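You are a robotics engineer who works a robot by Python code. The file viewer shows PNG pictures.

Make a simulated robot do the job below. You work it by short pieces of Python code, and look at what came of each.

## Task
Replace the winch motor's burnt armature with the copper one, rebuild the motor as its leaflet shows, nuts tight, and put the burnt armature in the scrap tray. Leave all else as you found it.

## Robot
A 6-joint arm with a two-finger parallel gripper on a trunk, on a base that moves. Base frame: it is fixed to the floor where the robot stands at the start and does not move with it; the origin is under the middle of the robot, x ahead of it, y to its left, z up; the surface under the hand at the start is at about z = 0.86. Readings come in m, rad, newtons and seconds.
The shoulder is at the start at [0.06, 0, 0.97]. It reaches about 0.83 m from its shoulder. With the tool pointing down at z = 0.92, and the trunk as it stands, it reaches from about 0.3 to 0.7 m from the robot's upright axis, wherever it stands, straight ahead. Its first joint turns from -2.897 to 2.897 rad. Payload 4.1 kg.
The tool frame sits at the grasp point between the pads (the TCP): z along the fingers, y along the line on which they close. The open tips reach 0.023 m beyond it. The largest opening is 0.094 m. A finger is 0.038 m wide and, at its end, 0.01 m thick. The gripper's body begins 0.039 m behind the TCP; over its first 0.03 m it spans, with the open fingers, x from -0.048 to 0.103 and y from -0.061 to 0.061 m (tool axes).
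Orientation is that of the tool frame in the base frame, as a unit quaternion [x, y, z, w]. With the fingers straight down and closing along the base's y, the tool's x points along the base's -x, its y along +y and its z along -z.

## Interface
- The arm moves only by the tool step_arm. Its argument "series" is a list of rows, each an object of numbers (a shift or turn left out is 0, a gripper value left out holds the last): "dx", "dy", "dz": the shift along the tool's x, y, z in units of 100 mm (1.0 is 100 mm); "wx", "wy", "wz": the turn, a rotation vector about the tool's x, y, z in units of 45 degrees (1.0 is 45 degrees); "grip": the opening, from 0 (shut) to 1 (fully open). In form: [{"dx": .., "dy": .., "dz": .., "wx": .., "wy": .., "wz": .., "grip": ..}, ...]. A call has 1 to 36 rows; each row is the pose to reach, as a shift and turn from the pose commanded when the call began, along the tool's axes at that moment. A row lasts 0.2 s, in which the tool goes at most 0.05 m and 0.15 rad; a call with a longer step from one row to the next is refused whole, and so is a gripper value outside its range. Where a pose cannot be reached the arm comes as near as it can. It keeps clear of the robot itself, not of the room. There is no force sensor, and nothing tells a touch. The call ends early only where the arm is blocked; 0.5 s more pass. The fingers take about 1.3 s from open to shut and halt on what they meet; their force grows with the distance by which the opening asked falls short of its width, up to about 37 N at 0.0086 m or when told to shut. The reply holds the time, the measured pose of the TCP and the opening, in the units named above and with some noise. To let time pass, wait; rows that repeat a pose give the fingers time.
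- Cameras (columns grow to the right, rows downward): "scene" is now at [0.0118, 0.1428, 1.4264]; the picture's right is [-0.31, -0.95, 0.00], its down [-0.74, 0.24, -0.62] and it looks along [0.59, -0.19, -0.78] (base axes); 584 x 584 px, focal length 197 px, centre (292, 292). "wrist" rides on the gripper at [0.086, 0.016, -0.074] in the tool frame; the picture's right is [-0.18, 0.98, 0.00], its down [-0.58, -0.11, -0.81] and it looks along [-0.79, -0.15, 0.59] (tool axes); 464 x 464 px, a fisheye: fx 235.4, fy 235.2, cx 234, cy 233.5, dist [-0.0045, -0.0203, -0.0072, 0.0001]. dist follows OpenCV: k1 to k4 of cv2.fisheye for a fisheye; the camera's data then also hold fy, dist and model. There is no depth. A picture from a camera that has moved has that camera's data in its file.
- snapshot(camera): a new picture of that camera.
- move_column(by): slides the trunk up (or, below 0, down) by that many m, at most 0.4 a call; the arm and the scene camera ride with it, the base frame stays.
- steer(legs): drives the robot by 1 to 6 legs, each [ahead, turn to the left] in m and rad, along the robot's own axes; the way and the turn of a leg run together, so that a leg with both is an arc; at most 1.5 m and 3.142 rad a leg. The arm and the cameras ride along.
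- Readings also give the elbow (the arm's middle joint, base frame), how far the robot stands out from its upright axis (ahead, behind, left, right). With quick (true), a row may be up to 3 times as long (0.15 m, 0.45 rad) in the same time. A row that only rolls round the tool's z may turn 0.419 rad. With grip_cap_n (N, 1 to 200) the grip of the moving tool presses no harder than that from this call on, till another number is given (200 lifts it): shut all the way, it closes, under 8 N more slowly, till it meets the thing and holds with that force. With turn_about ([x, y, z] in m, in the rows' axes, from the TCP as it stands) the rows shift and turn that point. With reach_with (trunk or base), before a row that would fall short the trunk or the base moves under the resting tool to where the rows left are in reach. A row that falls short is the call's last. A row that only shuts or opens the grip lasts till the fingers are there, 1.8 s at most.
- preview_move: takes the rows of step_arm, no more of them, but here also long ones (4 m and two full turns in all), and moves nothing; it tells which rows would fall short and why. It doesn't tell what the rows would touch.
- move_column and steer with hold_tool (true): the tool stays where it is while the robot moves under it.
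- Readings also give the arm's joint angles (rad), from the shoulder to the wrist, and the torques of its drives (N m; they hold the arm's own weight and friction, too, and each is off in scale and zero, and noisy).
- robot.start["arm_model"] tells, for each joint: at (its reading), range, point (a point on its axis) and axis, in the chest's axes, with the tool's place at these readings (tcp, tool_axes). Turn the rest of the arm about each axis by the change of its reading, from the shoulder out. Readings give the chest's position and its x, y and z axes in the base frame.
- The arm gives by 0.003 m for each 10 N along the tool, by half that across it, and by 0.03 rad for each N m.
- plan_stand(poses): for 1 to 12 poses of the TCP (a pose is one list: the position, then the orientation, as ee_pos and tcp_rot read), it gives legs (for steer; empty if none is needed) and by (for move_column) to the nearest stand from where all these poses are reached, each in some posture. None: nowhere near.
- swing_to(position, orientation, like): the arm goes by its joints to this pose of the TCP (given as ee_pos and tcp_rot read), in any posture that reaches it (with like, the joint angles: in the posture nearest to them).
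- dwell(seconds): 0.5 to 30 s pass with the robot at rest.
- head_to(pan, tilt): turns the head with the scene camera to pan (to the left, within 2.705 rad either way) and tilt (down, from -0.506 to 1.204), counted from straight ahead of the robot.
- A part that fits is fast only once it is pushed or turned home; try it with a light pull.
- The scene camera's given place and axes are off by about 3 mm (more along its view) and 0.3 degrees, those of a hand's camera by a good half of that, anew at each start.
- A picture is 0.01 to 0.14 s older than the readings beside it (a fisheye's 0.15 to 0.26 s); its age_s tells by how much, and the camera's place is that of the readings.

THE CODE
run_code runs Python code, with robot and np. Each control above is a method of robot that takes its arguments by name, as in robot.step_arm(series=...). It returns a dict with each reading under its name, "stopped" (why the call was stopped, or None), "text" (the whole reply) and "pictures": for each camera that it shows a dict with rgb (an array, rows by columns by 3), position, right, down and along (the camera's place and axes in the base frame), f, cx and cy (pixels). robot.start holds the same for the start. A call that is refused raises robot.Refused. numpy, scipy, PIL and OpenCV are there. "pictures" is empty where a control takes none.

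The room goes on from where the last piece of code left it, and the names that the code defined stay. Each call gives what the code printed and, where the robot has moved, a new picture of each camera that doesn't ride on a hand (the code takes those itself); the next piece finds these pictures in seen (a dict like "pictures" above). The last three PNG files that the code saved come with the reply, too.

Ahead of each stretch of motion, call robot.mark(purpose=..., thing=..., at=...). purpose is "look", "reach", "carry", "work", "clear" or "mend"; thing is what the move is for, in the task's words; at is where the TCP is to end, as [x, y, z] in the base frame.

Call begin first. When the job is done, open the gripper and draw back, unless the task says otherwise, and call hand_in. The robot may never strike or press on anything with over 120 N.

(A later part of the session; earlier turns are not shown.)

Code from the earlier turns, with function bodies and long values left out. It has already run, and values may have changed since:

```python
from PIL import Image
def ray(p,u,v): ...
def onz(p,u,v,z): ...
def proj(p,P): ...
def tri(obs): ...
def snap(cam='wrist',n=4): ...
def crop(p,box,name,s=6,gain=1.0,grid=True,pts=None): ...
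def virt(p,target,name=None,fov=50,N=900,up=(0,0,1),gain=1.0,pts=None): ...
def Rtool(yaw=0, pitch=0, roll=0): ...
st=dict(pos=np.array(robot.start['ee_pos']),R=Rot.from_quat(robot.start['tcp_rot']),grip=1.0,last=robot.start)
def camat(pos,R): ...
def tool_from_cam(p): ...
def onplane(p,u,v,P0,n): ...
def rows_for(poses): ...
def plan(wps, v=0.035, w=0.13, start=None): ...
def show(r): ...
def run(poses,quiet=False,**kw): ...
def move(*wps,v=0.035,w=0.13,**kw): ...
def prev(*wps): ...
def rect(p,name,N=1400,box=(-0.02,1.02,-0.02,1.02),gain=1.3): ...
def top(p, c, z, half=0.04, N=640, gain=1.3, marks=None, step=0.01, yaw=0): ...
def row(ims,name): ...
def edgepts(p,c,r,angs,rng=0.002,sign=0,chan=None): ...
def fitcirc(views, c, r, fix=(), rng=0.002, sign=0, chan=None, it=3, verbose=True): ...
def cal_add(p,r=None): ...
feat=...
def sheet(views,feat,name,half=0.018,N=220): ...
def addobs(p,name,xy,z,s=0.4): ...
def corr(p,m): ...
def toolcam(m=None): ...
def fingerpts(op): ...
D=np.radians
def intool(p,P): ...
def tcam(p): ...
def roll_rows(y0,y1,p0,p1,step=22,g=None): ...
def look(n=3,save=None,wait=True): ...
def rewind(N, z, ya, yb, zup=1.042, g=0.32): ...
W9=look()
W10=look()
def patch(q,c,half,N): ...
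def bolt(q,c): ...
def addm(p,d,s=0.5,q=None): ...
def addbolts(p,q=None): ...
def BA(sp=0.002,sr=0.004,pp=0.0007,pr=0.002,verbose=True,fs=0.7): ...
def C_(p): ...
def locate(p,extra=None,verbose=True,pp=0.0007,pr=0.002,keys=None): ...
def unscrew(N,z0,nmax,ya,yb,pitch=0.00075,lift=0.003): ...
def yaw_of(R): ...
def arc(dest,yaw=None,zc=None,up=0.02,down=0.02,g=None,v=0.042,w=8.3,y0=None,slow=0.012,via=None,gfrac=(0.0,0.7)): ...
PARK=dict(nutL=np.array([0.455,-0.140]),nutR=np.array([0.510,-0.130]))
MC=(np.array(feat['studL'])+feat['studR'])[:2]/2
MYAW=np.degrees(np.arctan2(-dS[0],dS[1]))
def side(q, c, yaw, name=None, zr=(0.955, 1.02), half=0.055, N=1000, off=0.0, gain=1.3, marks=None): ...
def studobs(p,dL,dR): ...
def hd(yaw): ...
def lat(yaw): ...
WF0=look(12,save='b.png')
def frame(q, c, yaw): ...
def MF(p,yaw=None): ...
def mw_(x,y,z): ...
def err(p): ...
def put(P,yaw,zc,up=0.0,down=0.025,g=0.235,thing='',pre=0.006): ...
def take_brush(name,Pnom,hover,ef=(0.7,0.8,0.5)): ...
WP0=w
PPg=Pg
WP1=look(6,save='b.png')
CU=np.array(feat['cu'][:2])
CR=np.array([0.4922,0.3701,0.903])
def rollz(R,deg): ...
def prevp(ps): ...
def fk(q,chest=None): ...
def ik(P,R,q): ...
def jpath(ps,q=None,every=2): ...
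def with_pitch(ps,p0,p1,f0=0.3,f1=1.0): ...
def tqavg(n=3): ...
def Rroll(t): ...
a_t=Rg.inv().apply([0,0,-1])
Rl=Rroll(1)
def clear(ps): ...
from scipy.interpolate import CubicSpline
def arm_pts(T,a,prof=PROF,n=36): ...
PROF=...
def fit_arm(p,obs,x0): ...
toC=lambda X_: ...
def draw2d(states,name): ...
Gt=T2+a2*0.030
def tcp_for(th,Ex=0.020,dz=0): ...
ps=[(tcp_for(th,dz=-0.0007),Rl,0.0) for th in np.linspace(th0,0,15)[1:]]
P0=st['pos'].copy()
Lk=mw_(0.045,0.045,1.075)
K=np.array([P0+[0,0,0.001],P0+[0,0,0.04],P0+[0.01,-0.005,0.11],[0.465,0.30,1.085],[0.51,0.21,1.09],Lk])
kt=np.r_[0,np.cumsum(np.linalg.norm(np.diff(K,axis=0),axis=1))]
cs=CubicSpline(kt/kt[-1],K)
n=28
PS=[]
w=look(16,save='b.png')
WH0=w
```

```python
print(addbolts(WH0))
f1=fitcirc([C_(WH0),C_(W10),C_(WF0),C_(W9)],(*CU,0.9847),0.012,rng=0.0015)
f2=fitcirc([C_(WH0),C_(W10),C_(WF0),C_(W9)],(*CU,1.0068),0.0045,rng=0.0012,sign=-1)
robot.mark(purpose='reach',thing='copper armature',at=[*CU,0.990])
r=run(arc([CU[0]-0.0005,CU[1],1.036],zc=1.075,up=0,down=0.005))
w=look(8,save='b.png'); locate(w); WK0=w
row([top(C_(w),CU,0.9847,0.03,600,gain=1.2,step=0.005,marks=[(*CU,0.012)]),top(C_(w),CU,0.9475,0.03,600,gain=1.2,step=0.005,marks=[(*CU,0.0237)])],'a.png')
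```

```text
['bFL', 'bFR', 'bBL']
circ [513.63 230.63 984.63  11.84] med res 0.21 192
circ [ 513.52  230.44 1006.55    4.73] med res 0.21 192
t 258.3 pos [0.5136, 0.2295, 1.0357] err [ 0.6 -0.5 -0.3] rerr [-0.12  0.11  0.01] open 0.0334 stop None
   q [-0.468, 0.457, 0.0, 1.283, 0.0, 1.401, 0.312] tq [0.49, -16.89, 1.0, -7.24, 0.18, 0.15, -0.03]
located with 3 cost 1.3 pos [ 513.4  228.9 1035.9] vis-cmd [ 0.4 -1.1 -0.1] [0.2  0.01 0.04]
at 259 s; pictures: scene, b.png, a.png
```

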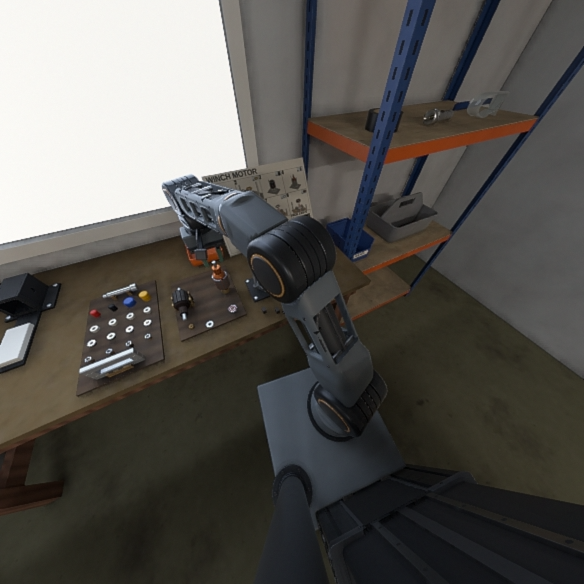

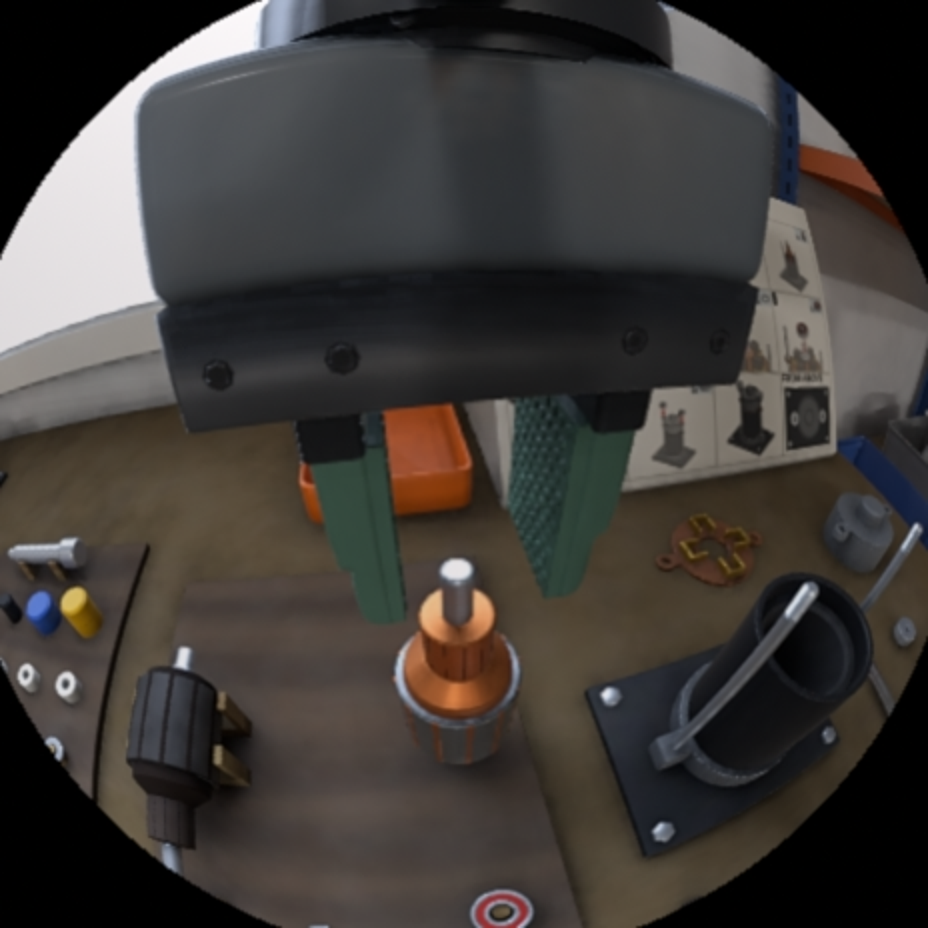

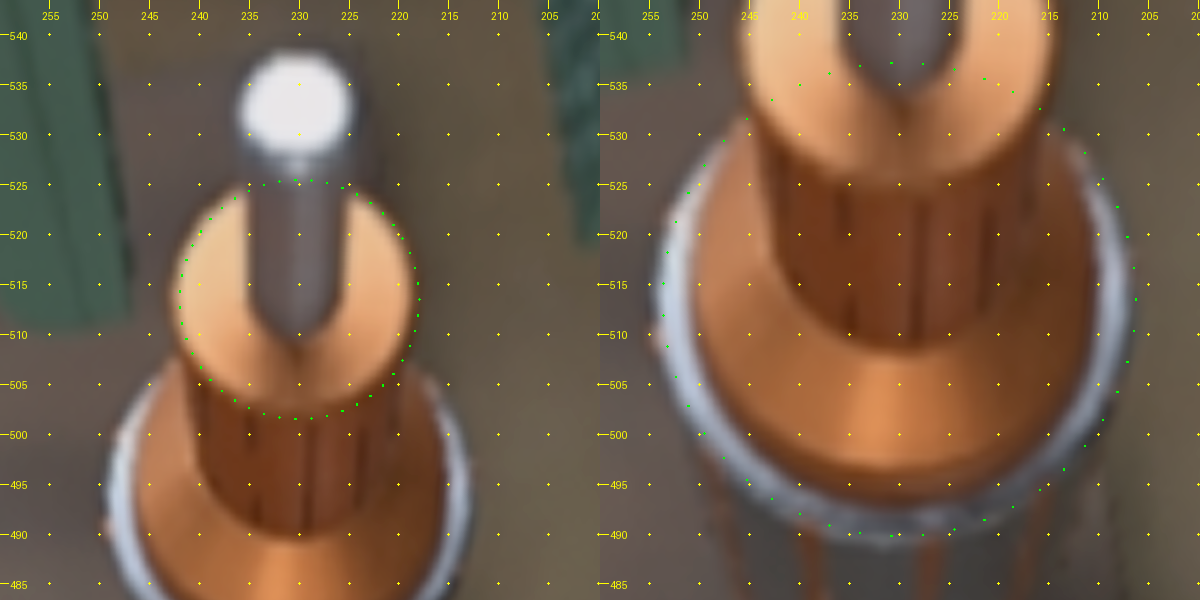

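```python
Pk=np.array([0.5137,0.2306,0.990])-err(WK0)*[0.7,0.7,0.3]
r=move(dict(p=Pk,n=4,hold=1),dict(g=0.0))
w=look(6); locate(w); WKg=w
robot.mark(purpose='carry',thing='copper armature',at=mw_(0,0,0.990).tolist())
r=move(dict(p=Pk+[-0.0005,0,0.028],v=0.007))
w=look(6,save='b.png'); locate(w); WK1=w
Tk=np.array([0,0,-0.0168]); ak=np.array([0,0,1.])
ims=[]
for w in (WKg,WK1):
    crop(w,(180,70,285,265),'a.png',5,1.2,pts=proj(tcam(w),arm_pts(Tk,ak,PROF))); ims.append(Image.open('a.png').copy())
row(ims,'a.png')
```

```text
t 260.9 pos [0.5135, 0.2306, 0.9899] err [ 0.1 -0.7 -0.1] rerr [-0.11 -0.01  0.01] open 0.0237 stop None
   q [-0.469, 0.478, 0.0, 1.389, 0.0, 1.276, 0.314] tq [0.02, -17.35, 1.02, -6.91, 0.0, 0.13, 0.03]
located with 3 cost 4.4 pos [513.5 230.  989.4] vis-cmd [ 0.1 -1.3 -0.6] [ 0.15  0.1  -0.04]
t 262.9 pos [0.5145, 0.2307, 1.0189] err [ 1.6 -0.6  0.9] rerr [-0.12  0.11  0.01] open 0.0237 stop None
   q [-0.468, 0.466, 0.0, 1.319, 0.0, 1.356, 0.312] tq [0.37, -21.72, 0.83, -9.5, 0.07, 0.02, 0.02]
located with 3 cost 1.9 pos [ 514.9  230.6 1017.9] vis-cmd [ 2.  -0.8 -0.2] [0.14 0.12 0.11]
at 263 s; pictures: scene, b.png, a.png
```

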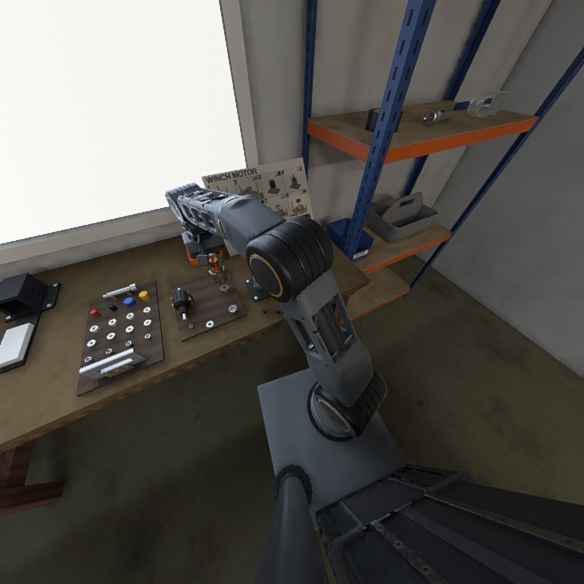

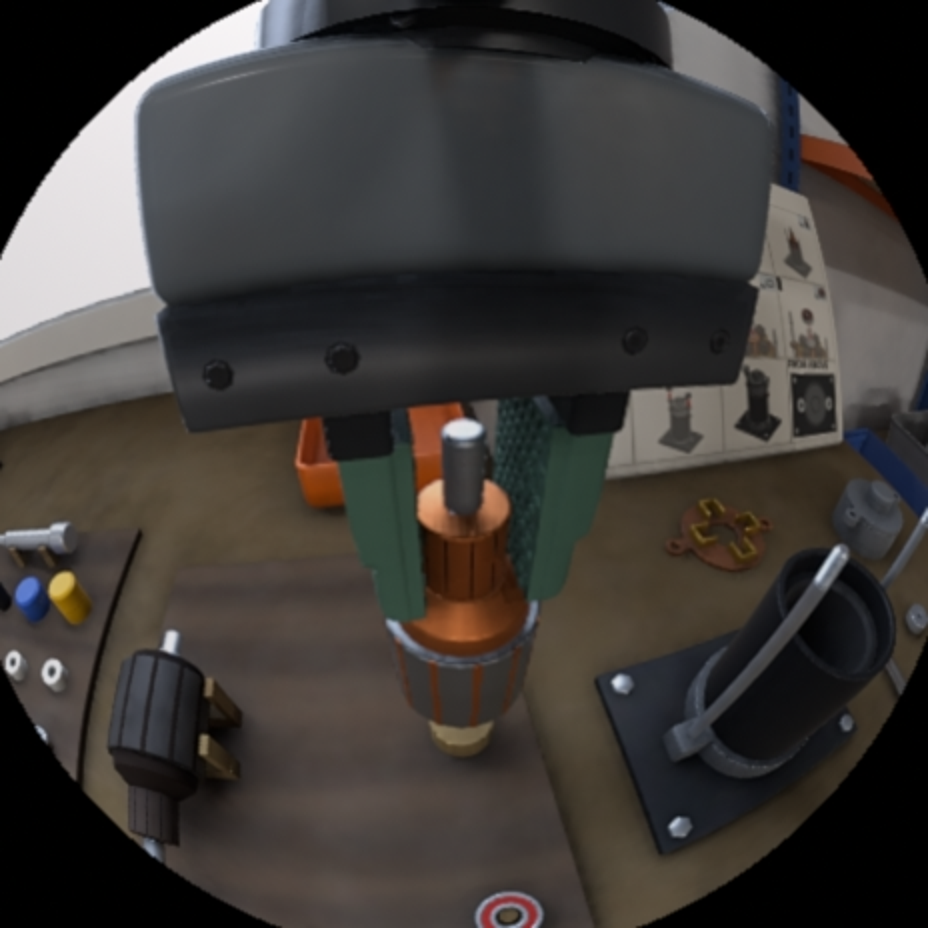

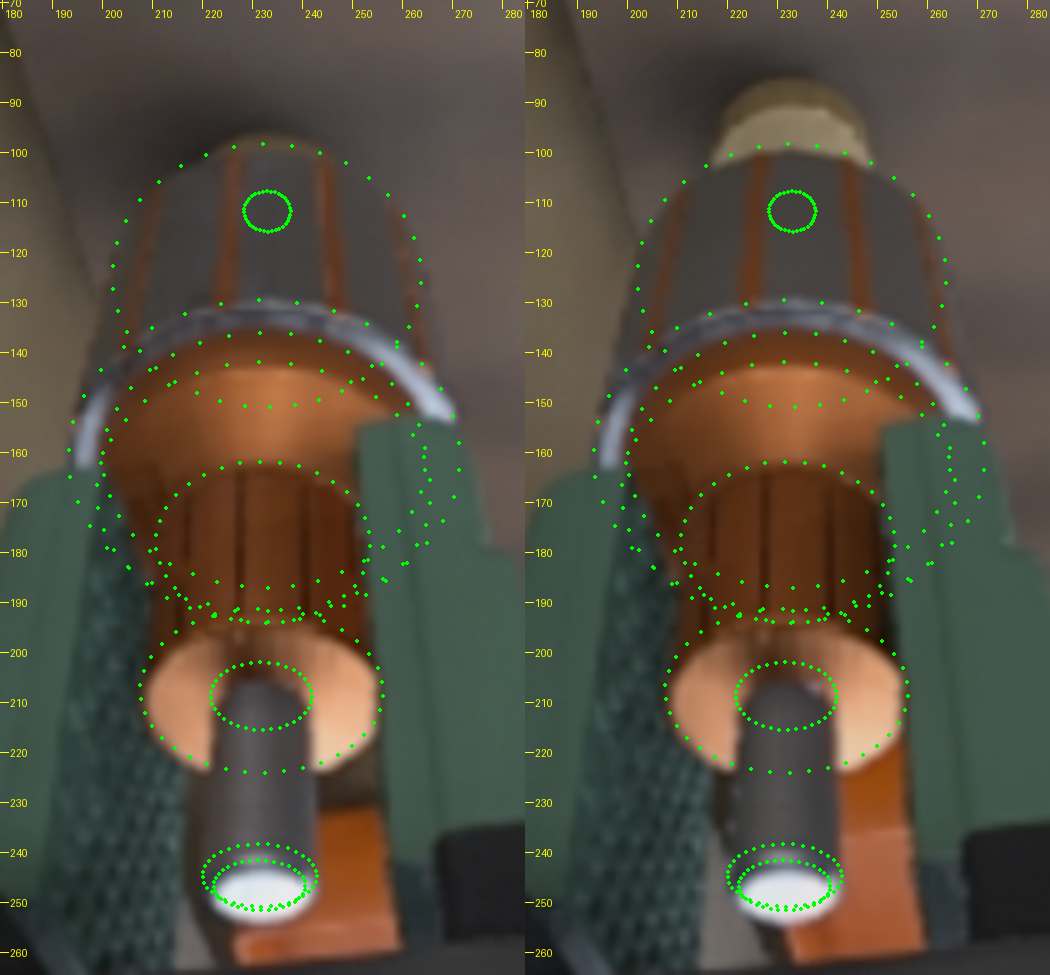

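```python
Pm=mw_(-0.0008,0.0005,1.062)
r=run(arc(Pm,zc=1.165,up=0.0,down=0.04,v=0.034,slow=0.014)) if False else None
ps=arc(Pm+[0,0,0.0],zc=1.19,up=0.0,down=0.04,v=0.036,slow=0.014)
m=9
for P_,R_,g_ in ps:
    tip=P_-[0,0,0.12]
    for k in ('studL','studR'):
        dh=np.linalg.norm(P_[:2]-np.array(feat[k][:2])); 
        for rad,zb in ((0.005,tip[2]),(0.024,tip[2]+0.02)):
            m=min(m,np.hypot(max(dh-rad-0.003,0),max(zb-1.012,0)))
print('clearance',m); assert m>0.015
r=run(ps)
w=look(8,save='b.png'); locate(w); WK2=w
row([top(MF(w),(-0.005,0),0.9645,0.05,800,gain=1.8,marks=[(0,0,0.035),(0,0,0.0315)])],'a.png')
```

```text
clearance 0.019766751775012078
t 266.8 pos [0.4974, 0.078, 1.0629] err [1.  1.6 0.9] rerr [-0.12  0.11  0.01] open 0.0237 stop None
   q [-0.173, 0.229, 0.0, 1.525, 0.0, 1.388, 0.017] tq [0.08, -18.01, 0.89, -10.13, 0.09, 0.18, 0.01]
located with 2 cost 1.7 pos [ 497.2   76.4 1062.7] vis-cmd [0.8 0.1 0.7] [0.16 0.04 0.  ]
at 267 s; pictures: scene, b.png, a.png
```

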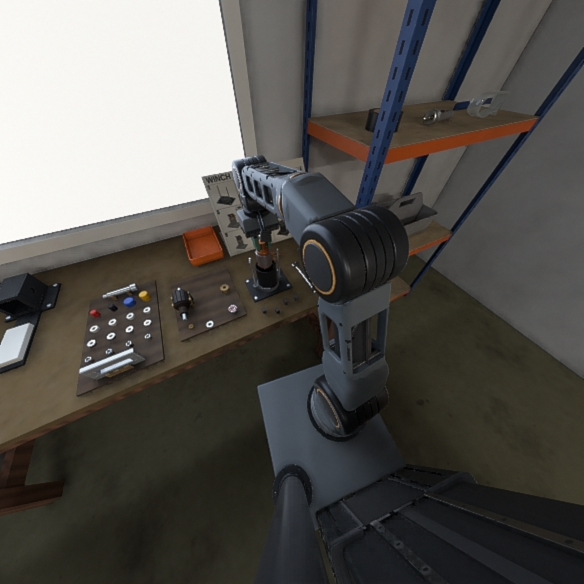

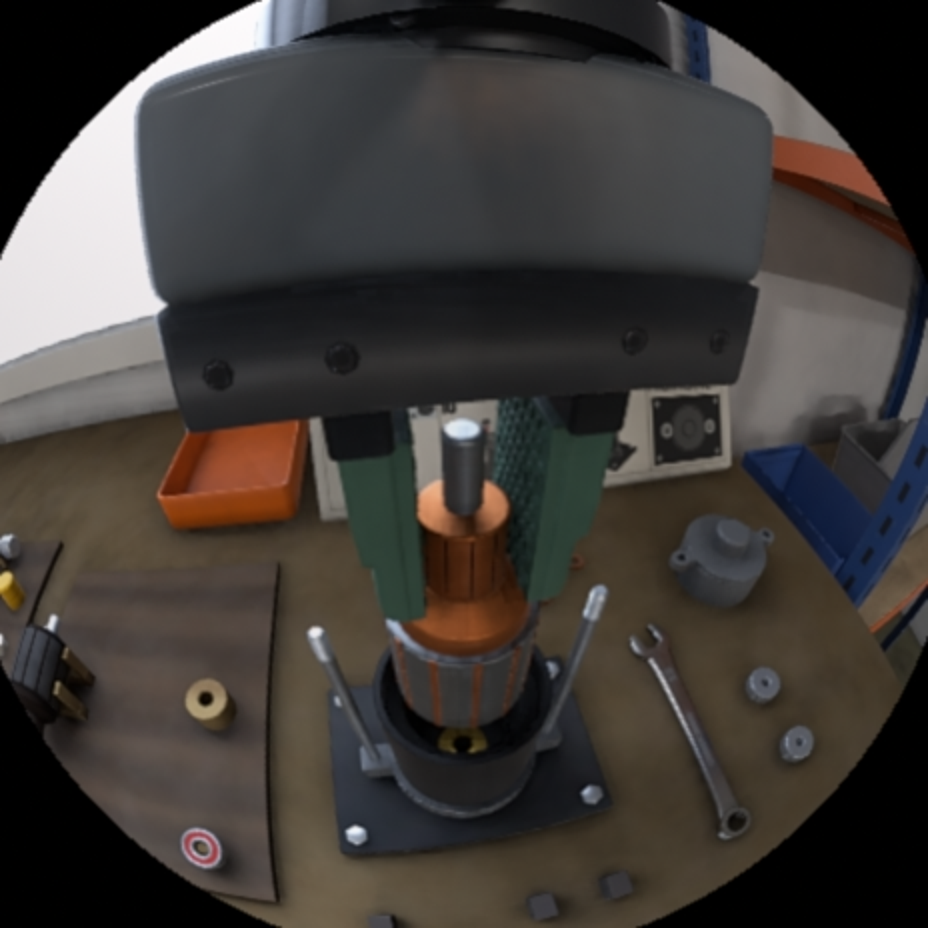

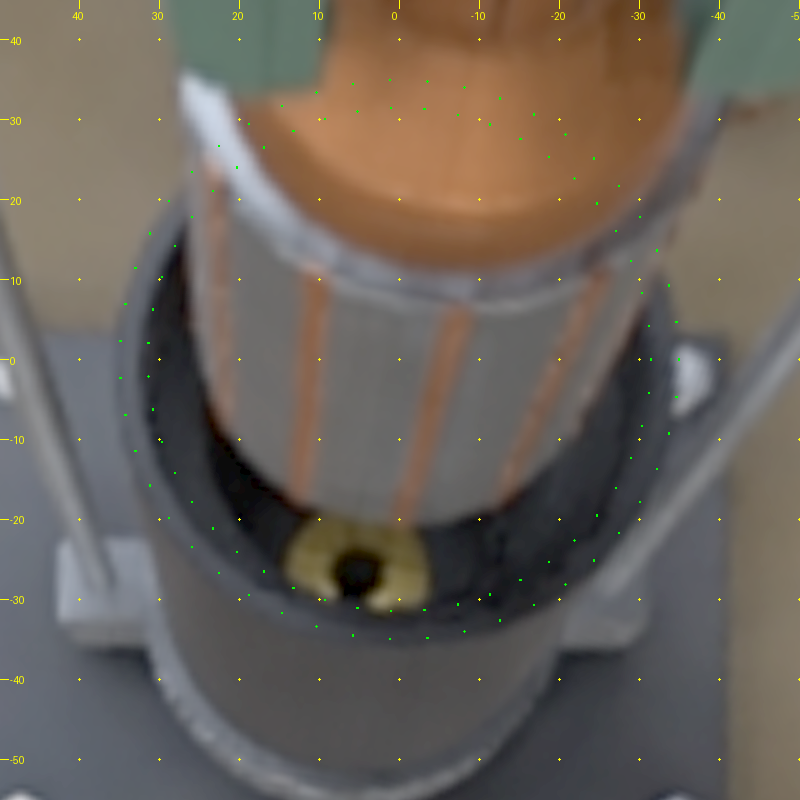

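```python
Pm=st['pos']+[0,-0.0002,0]
r=move(dict(p=[Pm[0],Pm[1],1.010],v=0.008))
w=look(6); locate(w); WK3=w; show(st['last'])
crop(w,(170,60,295,265),'a.png',5,1.2,pts=proj(tcam(w),arm_pts(np.array([0,0,-0.0176]),ak,PROF)))
```

```text
t 269.2 pos [0.4971, 0.075, 1.0085] err [ 0.7 -1.2 -1.5] rerr [-0.12  0.11  0.01] open 0.0237 stop None
   q [-0.171, 0.255, 0.0, 1.649, 0.0, 1.237, 0.014] tq [-0.12, -18.07, 0.89, -9.87, 0.08, 0.22, 0.0]
located with 2 cost 4.5 pos [ 496.5   74.8 1010. ] vis-cmd [ 0.1 -1.3 -0. ] [0.14 0.14 0.02]
t 269.7 pos [0.496, 0.0758, 1.009] err [-0.4 -0.4 -1. ] rerr [-0.12  0.11  0.01] open 0.0237 stop None
   q [-0.169, 0.251, 0.0, 1.655, 0.0, 1.237, 0.014] tq [-0.1, -17.59, 0.88, -10.02, 0.06, 0.17, 0.05]
at 270 s; pictures: scene, a.png
```

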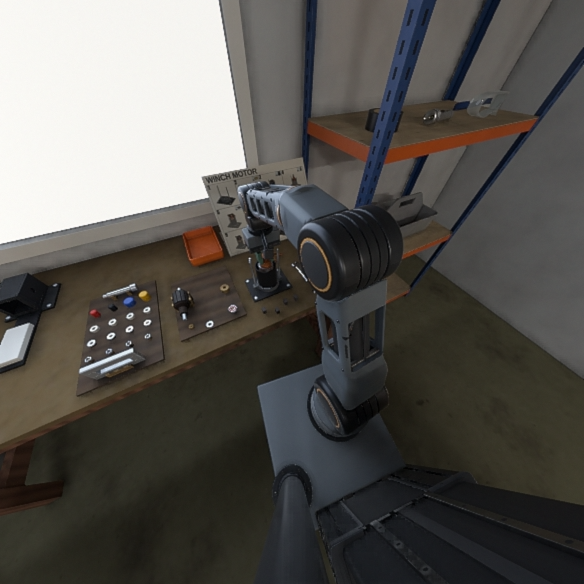

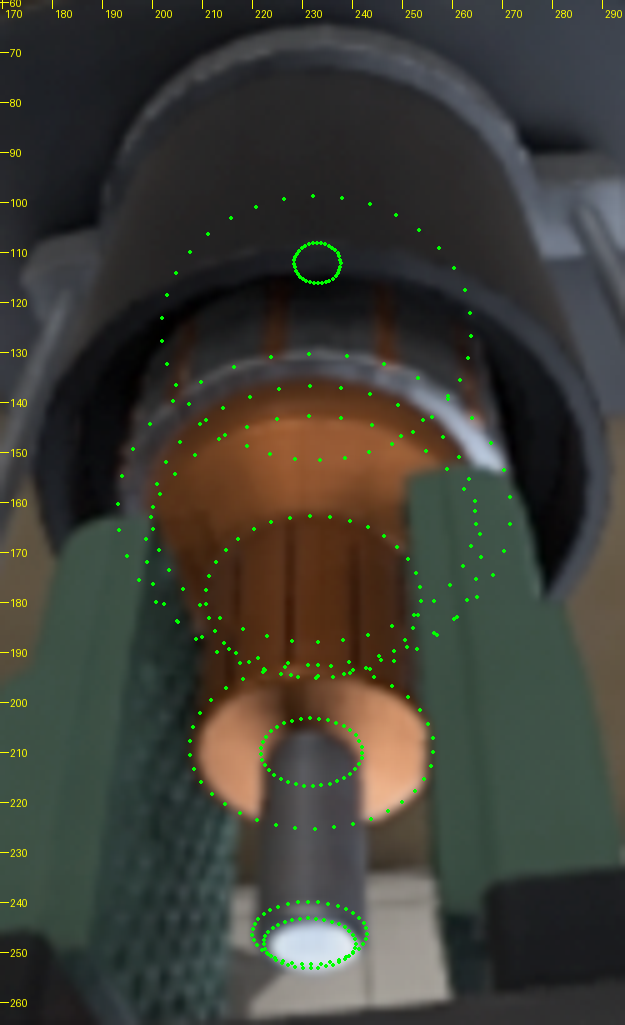

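```python
Pm=st['pos']+[0.0007,0.0010,0]
r=move(dict(p=[Pm[0],Pm[1],1.008],n=1,hold=1),dict(p=[Pm[0],Pm[1],0.997],v=0.003))
w=look(4); locate(w); WK4=w; show(st['last'])
if w['vis'][0][2]-st['pos'][2]<0.0015:
    r=move(dict(p=[Pm[0],Pm[1],0.9875],v=0.003))
    w=look(6); locate(w); WK5=w; show(st['last'])
side(C_(w),MC,MYAW,'a.png',zr=(0.93,1.025),gain=1.3,N=900)
```

```text
t 271.2 pos [0.499, 0.0772, 0.9966] err [ 1.9  0.  -0.4] rerr [-0.14  0.33  0.01] open 0.0237 stop None
   q [-0.175, 0.269, 0.0, 1.67, -0.002, 1.206, 0.019] tq [0.0, -17.98, 1.04, -10.13, 0.19, 0.03, 0.06]
located with 2 cost 3.5 pos [497.6  76.9 995.8] vis-cmd [ 0.5 -0.2 -1.2] [-0.14  0.12  0.  ]
t 271.7 pos [0.499, 0.0772, 0.9968] err [ 1.9  0.  -0.2] rerr [-0.14  0.33  0.01] open 0.0237 stop None
   q [-0.175, 0.271, 0.0, 1.67, -0.002, 1.206, 0.019] tq [-0.26, -18.44, 0.85, -10.25, 0.16, -0.14, 0.03]
t 272.7 pos [0.4974, 0.0761, 0.9908] err [ 0.3 -1.1  3.3] rerr [ 0.02 -0.23  0.01] open 0.0237 stop None
   q [-0.175, 0.272, 0.0, 1.689, -0.002, 1.178, 0.019] tq [-0.69, -15.47, 1.05, -7.03, 0.22, 0.06, 0.05]
located with 2 cost 2.3 pos [497.4  76.8 989.5] vis-cmd [ 0.3 -0.4  2. ] [ 0.01 -0.2   0.03]
t 273.2 pos [0.4974, 0.0761, 0.9908] err [ 0.3 -1.1  3.3] rerr [ 0.01 -0.11  0.01] open 0.0237 stop None
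   q [-0.175, 0.271, 0.0, 1.689, -0.003, 1.178, 0.021] tq [-0.32, -15.06, 1.02, -6.84, 0.31, 0.24, 0.02]
at 273 s; pictures: scene, a.png
```

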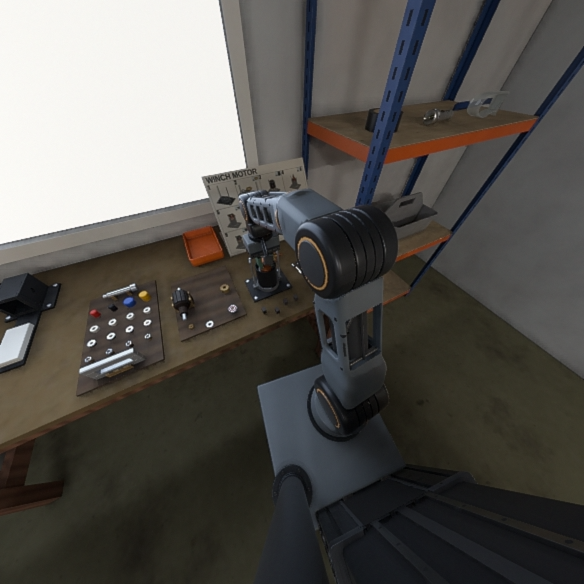

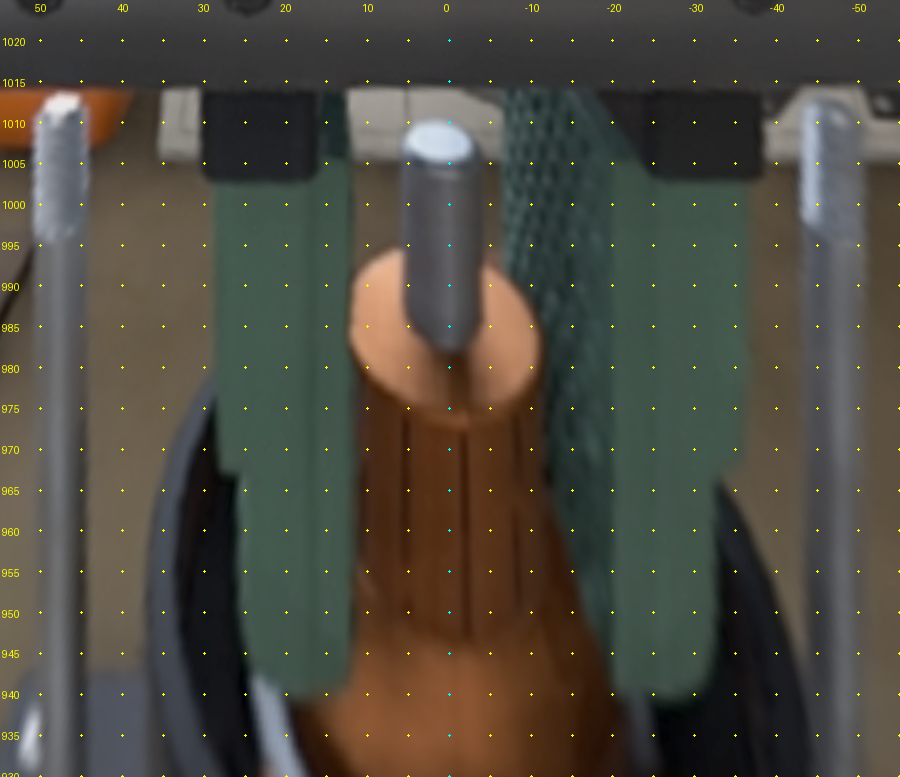

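```python
robot.mark(purpose='clear',thing='copper armature',at=mw_(0,0,1.04).tolist())
P0=np.array([Pm[0],Pm[1]-0.0003,0.9897])
r=run([(P0,st['R'],0.0),(P0,st['R'],0.34)])
r=move(dict(p=P0+[0,0,0.05],v=0.018))
w=look(8); locate(w); WK6=w
q=MF(w)
f1=fitcirc([(q,D(np.r_[40:320:5]))],(0,0,0.9847),0.012,fix=('z',),rng=0.0015)
f2=fitcirc([q],(0,0,1.007),0.0045,fix=('z',),rng=0.0012,sign=-1)
row([top(q,(0,0),0.9847,0.04,600,gain=1.3,step=0.005,marks=[(0,0,0.012)]),top(q,(0,0),0.9645,0.04,600,gain=2,step=0.005,marks=[(0,0,0.035)])],'a.png')
robot.mark(purpose='reach',thing='brush plate',at=PARK['plate'].tolist())
r=run(arc(PARK['plate']+[0,0,0.022],yaw=MYAW+90,zc=1.062,up=0.0,down=0.01,g=0.78))
w=look(8,save='b.png'); WP2=w
pos,R=tool_from_cam(w); print(pos-st['pos'])
row([top(tcam(w),(0,0),pos[2]-0.8693,0.058,700,gain=1.8,step=0.005)],'c.png')
```

```text
t 274.1 pos [0.4973, 0.0763, 0.989] err [ 0.2 -0.6 -0.7] rerr [ 0.01 -0.11  0.01] open 0.0319 stop None
   q [-0.173, 0.271, 0.0, 1.689, -0.002, 1.178, 0.017] tq [-0.3, -13.83, 0.88, -6.96, -0.01, 0.19, 0.06]
t 275.1 pos [0.4962, 0.0765, 1.0385] err [-0.9 -0.4 -1.2] rerr [ 0.01 -0.11  0.01] open 0.0319 stop None
   q [-0.175, 0.234, 0.0, 1.588, -0.002, 1.318, 0.019] tq [0.33, -13.43, 0.95, -7.06, 0.09, 0.13, -0.02]
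located with 2 cost 0.4 pos [ 496.3   76.2 1039.1] vis-cmd [-0.8 -0.6 -0.6] [ 0.02 -0.17  0.06]
circ [  0.28   0.72 984.7   11.75] med res 0.12 56
circ [   0.42    0.87 1007.      4.06] med res 0.12 48
t 278.5 pos [0.6412, 0.0303, 0.9069] err [ 1.2  0.3 -2.6] rerr [-0.15 -0.17 -0.01] open 0.0735 stop None
   q [-0.054, 0.808, 0.0, 1.091, -0.003, 1.241, -1.67] tq [-0.2, -21.54, 0.86, -6.86, -0.06, 0.02, 0.0]
[-0.      0.     -0.0006]
at 279 s; pictures: scene, a.png, b.png, c.png
```

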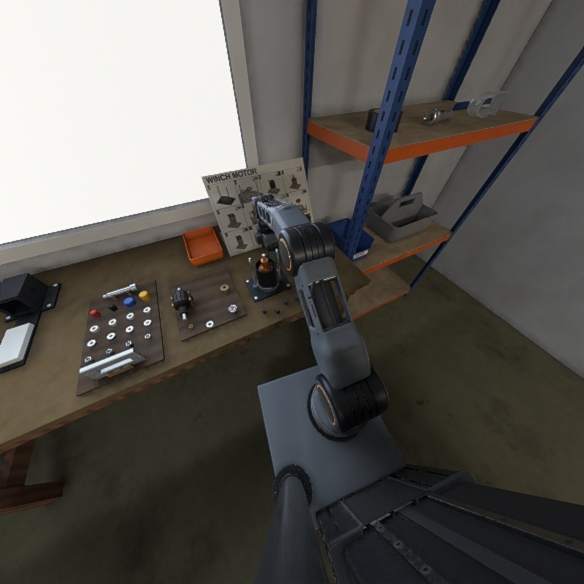

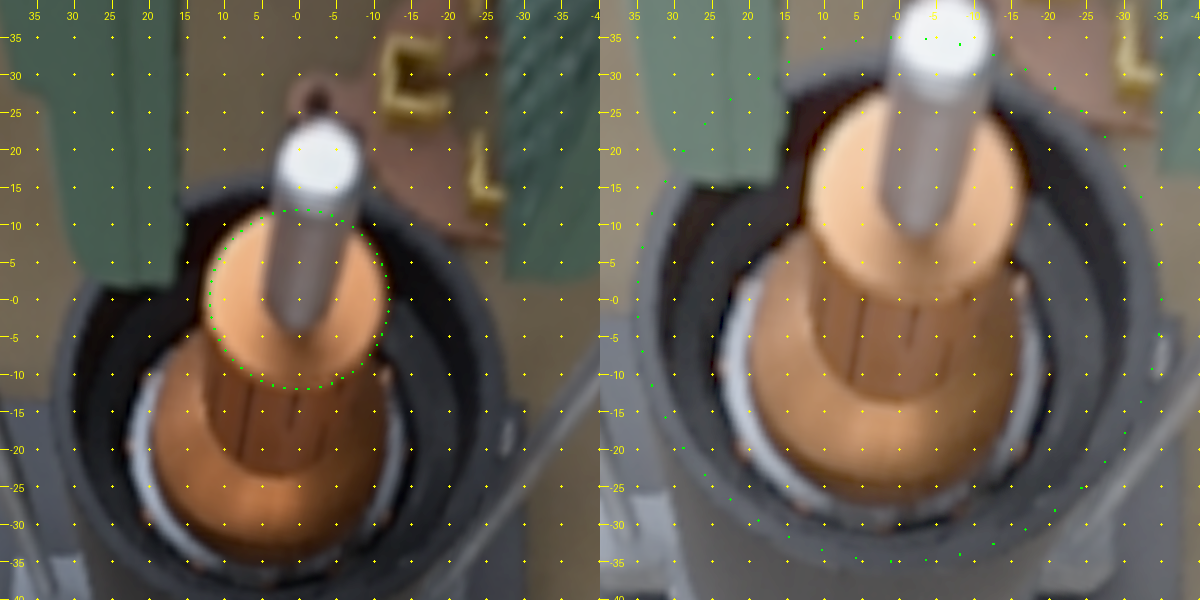

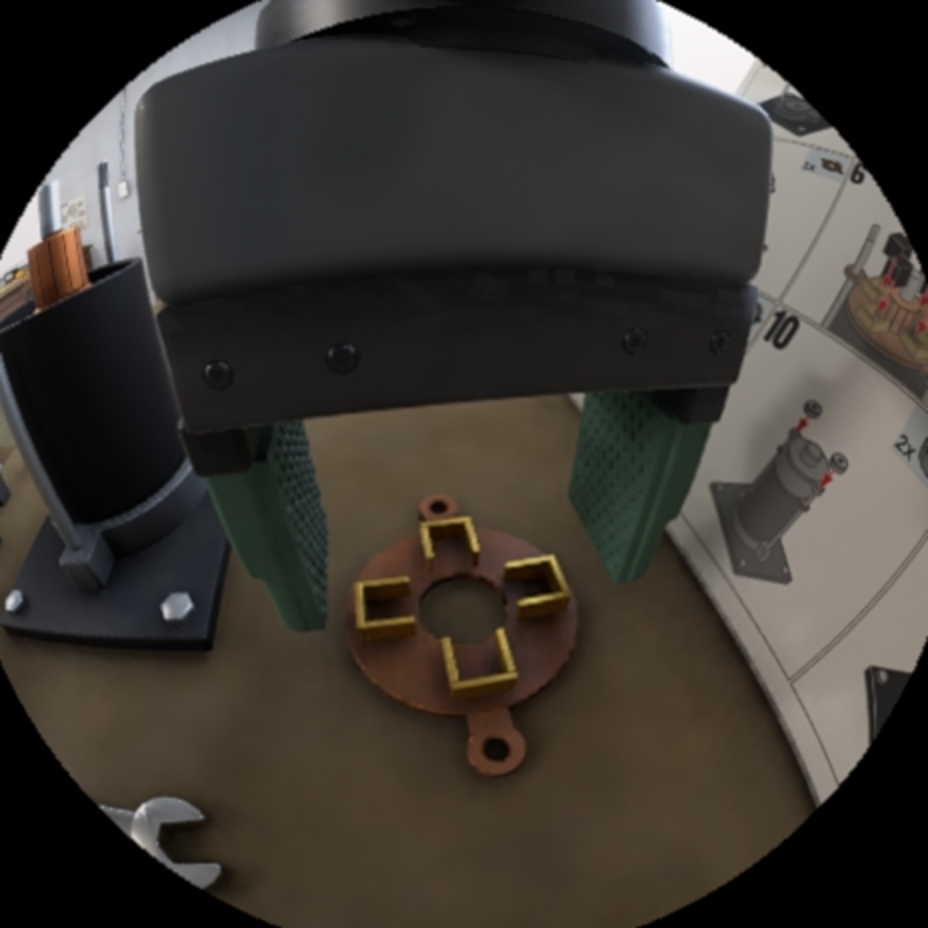

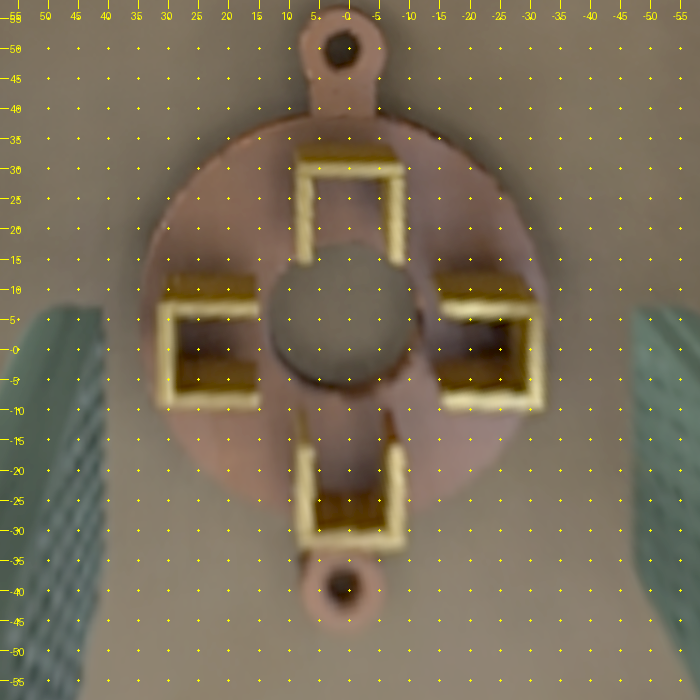

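```python
Pg=st['pos'].copy(); Pg[2]=0.8882; Pg[:2]+=(st['R'].apply([0,-0.0003,0]))[:2]
r=move(dict(p=Pg,n=3,hold=1),dict(g=0.0))
w=look(6); WP3=w
robot.mark(purpose='carry',thing='brush plate',at=mw_(0,0,0.993).tolist())
r=run(arc(PPg+[0,0,0.052],zc=1.075,up=0.012,down=0.012,slow=0.008))
w=look(10,save='b.png'); locate(w); WP4=w
row([top(tcam(w),(0,0),0.018,0.058,700,gain=1.8,step=0.005) for w in (WP1,WP4)],'a.png')
```

```text
t 281.0 pos [0.6414, 0.0302, 0.8888] err [1.1 0.2 0.6] rerr [-0.17  0.15 -0.18] open 0.0612 stop None
   q [-0.051, 0.836, 0.0, 1.101, -0.002, 1.21, -1.674] tq [0.12, -21.19, 1.01, -6.59, 0.05, 0.08, 0.02]
t 284.6 pos [0.4986, 0.0767, 1.0458] err [1.8 0.1 0.3] rerr [-0.26  0.22 -0.18] open 0.0612 stop None
   q [-0.173, 0.241, 0.0, 1.564, -0.002, 1.34, -1.553] tq [-0.12, -14.34, 1.02, -6.96, 0.03, 0.02, 0.04]
located with 2 cost 4.4 pos [ 498.    75.6 1044.6] vis-cmd [ 1.2 -1.  -0.9] [-0.16  0.36 -0.03]
at 285 s; pictures: scene, b.png, a.png
```

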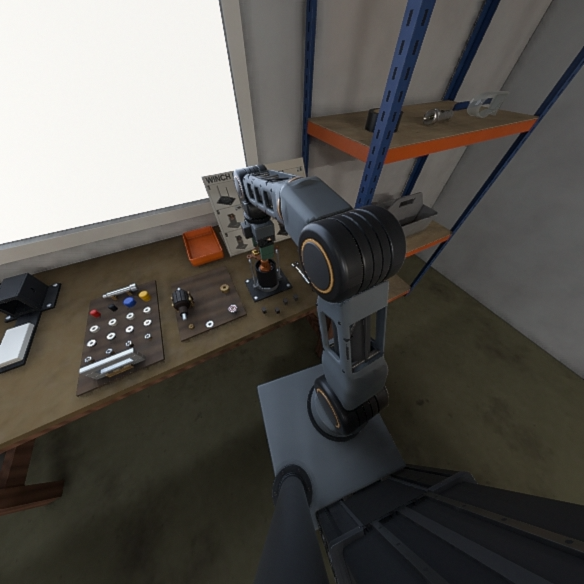

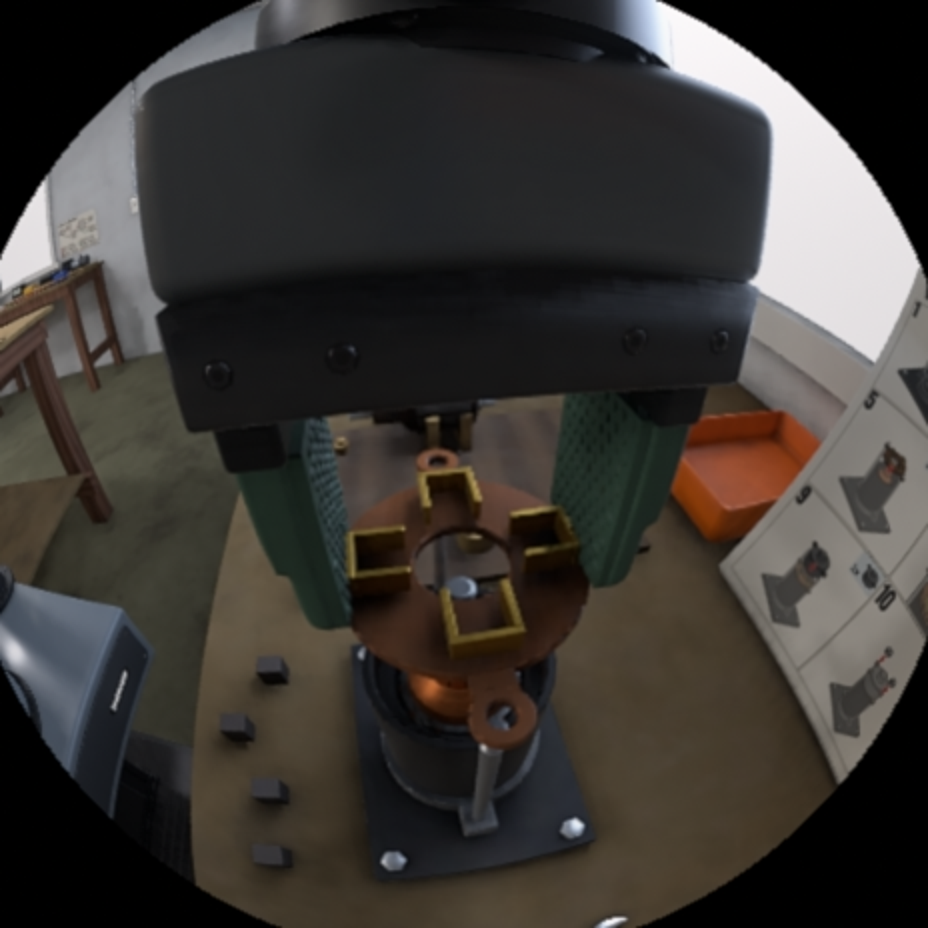

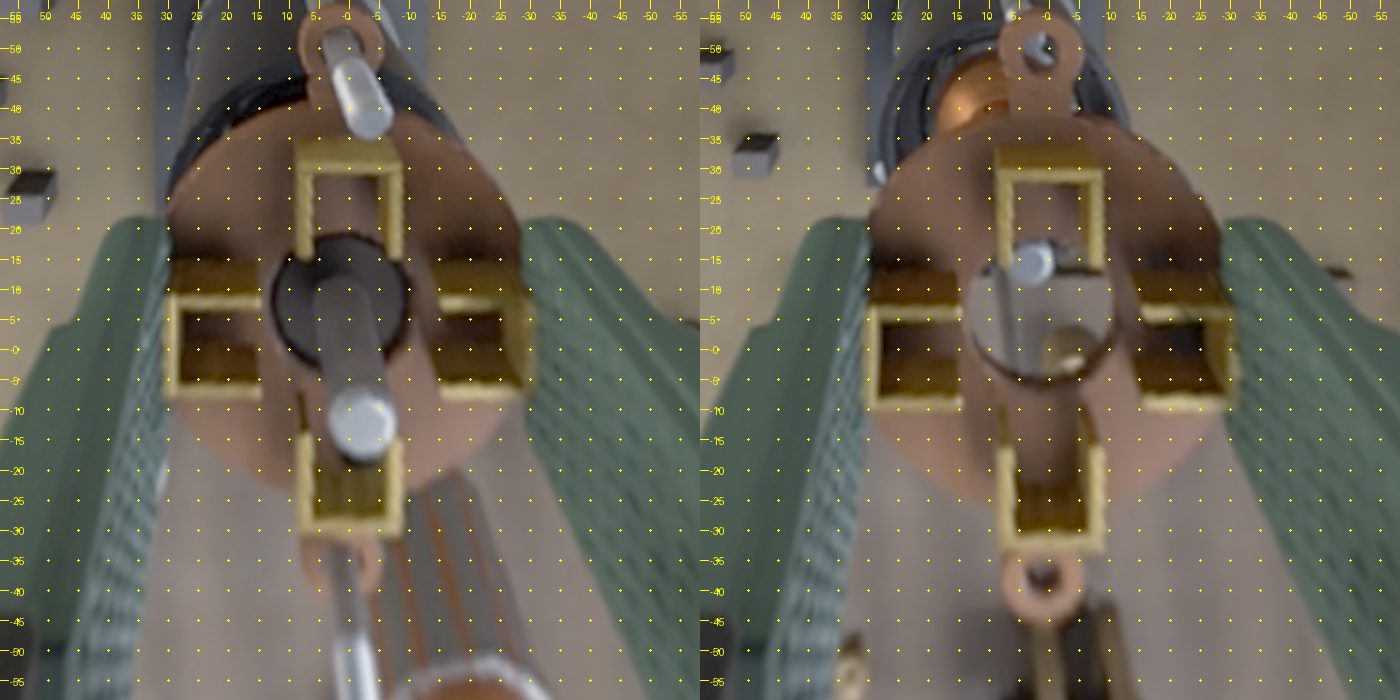

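```python
def goto_vis(w,target,z,n=1,hold=0,R=None,gain=1.0):
    d=(np.array(target[:2])-w['vis'][0][:2])*gain
    P=np.array([st['pos'][0]+d[0],st['pos'][1]+d[1],z]); print('shift',np.round(d*1000,2))
    return move(dict(p=P,n=n,hold=hold,R=R or st['R']))
TP=mw_(0,0.00085,0)
r=goto_vis(WP4,TP,1.0415,n=2)
w=look(10); locate(w); WP5=w
def tv(w,c,z,half=0.012,N=450,marks=None,gain=1.7): return top(tcam(w),c,z,half,N,gain=gain,step=0.002 if half<0.0101 else 0.005,marks=marks)
row([tv(w,(0.047,0),0.0242,0.01),tv(w,(0.047,0),w['vis'][0][2]-1.012,0.01),tv(w,(0,0),w['vis'][0][2]-1.007,0.01)],'a.png')
```

```text
shift [-0.87  1.25]
t 285.7 pos [0.498, 0.0788, 1.0413] err [ 2.   0.9 -0.2] rerr [-0.26  0.22 -0.18] open 0.0612 stop None
   q [-0.176, 0.239, 0.0, 1.576, -0.002, 1.332, -1.548] tq [-0.04, -14.82, 0.97, -6.96, 0.07, 0.06, 0.02]
located with 2 cost 3.8 pos [ 497.1   77.1 1041.4] vis-cmd [ 1.1 -0.7 -0.1] [-0.13  0.39 -0.07]
at 286 s; pictures: scene, a.png
```

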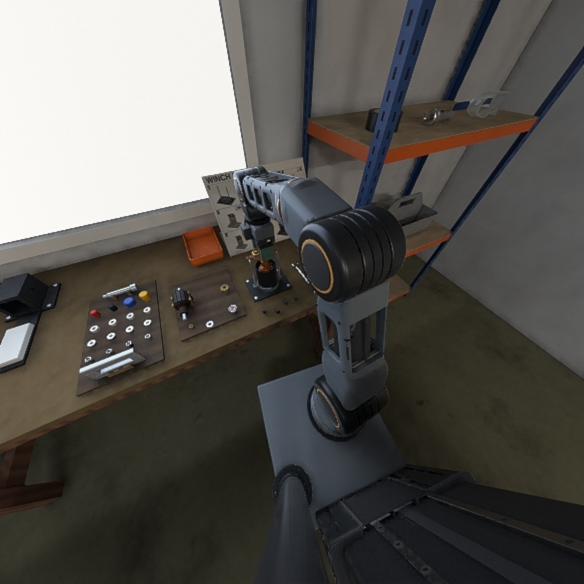

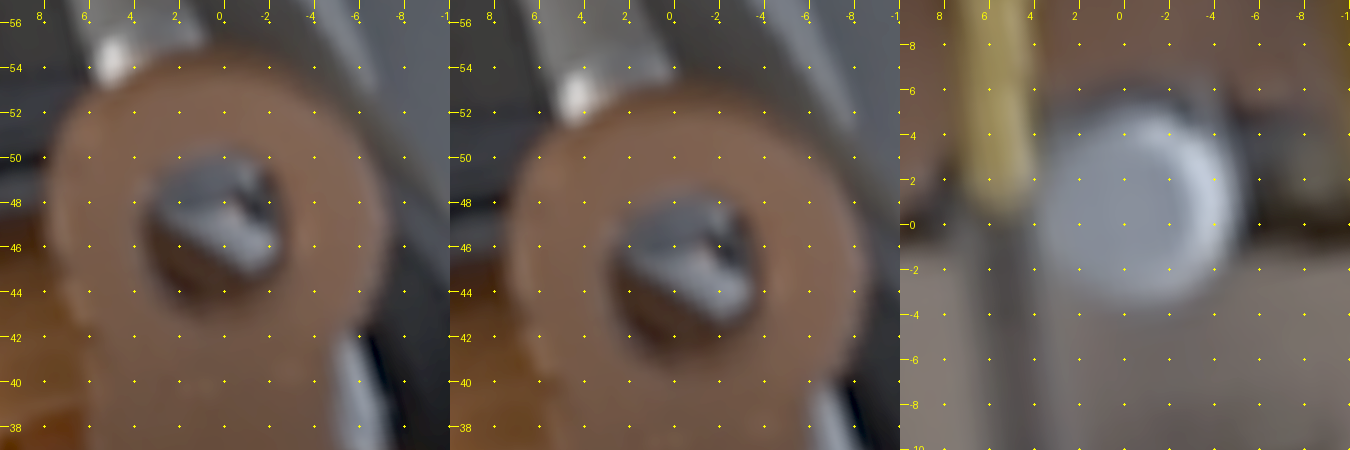

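```python
tc=tcam(WP5)
row([tv(WP5,(-0.047,0),0.0242,0.01),tv(WP3,(-0.047,0),0.0242,0.01),tv(WP3,(0.047,0),0.0242,0.01)],'a.png')
for k in ('studL','studR'):
    P=np.array(feat[k]); P[2]=1.012; print(k,WP5['vis'][1].inv().apply(P-WP5['vis'][0])*1000)
row([tv(WP1,(0.047,0),0.0255,0.01),tv(WP1,(0.047,0),WP1['vis'][0][2]-1.012,0.01),tv(WP0,(0.047,0),WP0['vis'][0][2]-1.012,0.01)],'b.png')
for W_ in (WP1,WP0):
    P=np.array(feat['studR']); P[2]=1.012; print(W_['vis'][1].inv().apply(P-W_['vis'][0])*1000)
```

```text
studL [-46.1497  -0.1793  29.3296]
studR [48.3699 -0.2947 29.4492]
[46.879  -0.2856  1.452 ]
[46.2019 -0.0085 16.9095]
at 286 s; pictures: a.png, b.png
```

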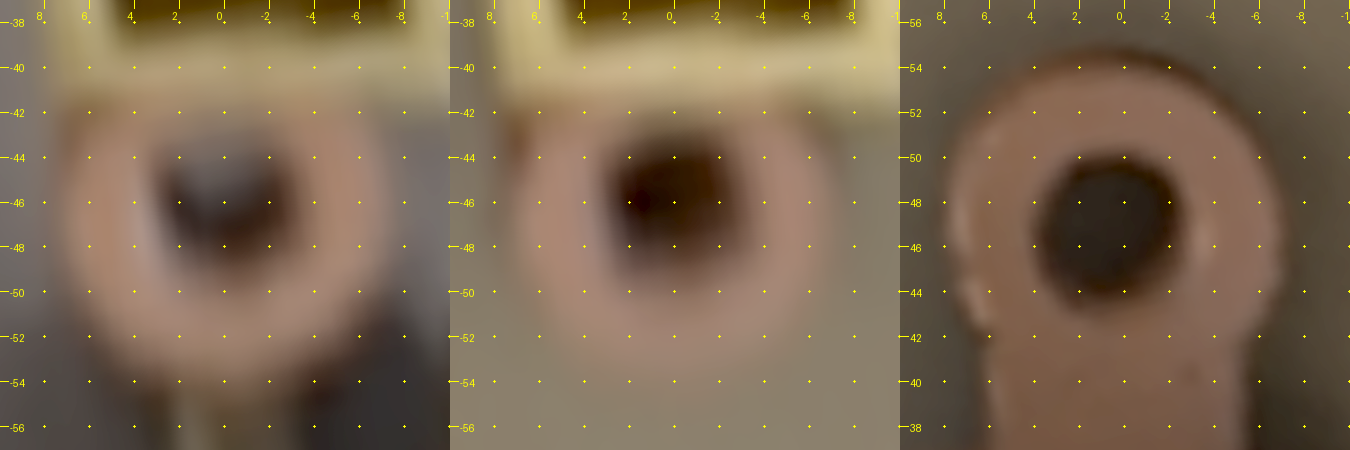

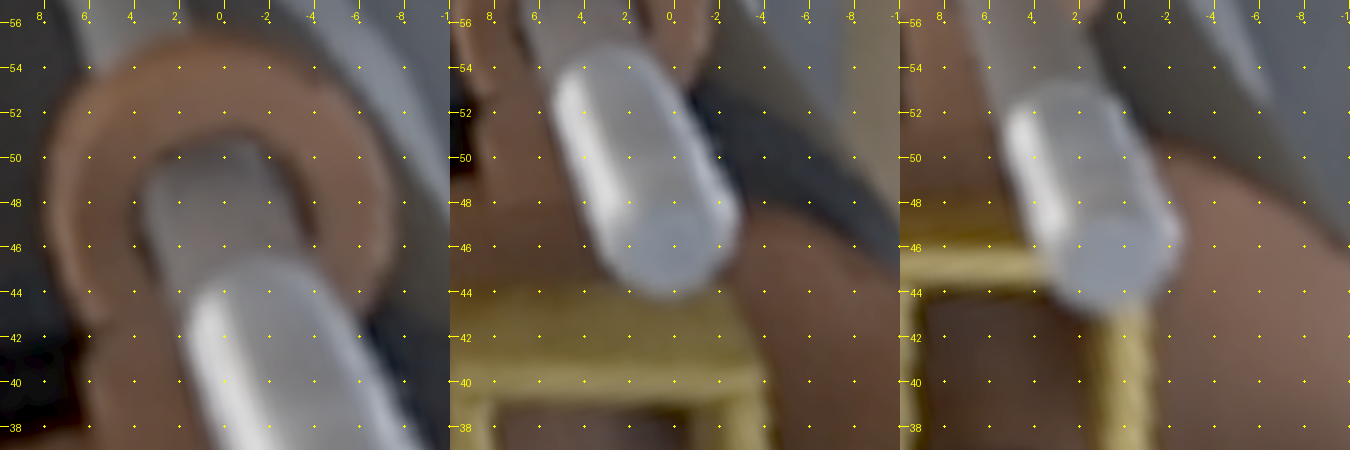

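```python
P=st['pos']+st['R'].apply([0.0005,0,0])
r=move(dict(p=[P[0],P[1],1.034],v=0.0025))
w=look(4); locate(w); WP6=w; show(st['last'])
row([tv(w,(0.047,0),0.0242,0.012),tv(w,(-0.047,0),0.0242,0.012),tv(w,(0,0),0.0242,0.02)],'a.png')
```

```text
t 287.3 pos [0.4982, 0.0761, 1.0345] err [ 2.1 -1.3  0.5] rerr [-0.26  0.22 -0.18] open 0.0612 stop None
   q [-0.173, 0.244, 0.0, 1.59, 0.0, 1.312, -1.552] tq [-0.22, -13.96, 0.94, -7.8, 0.04, -0.02, 0.01]
located with 2 cost 3.2 pos [ 497.6   75.8 1034.5] vis-cmd [ 1.6 -1.6  0.5] [-0.13  0.42 -0.11]
t 287.8 pos [0.4982, 0.0761, 1.0347] err [ 2.1 -1.3  0.7] rerr [-0.26  0.22 -0.18] open 0.0612 stop None
   q [-0.173, 0.244, 0.0, 1.59, -0.002, 1.312, -1.55] tq [-0.27, -14.69, 1.04, -7.58, 0.09, -0.1, 0.01]
at 288 s; pictures: scene, a.png
```

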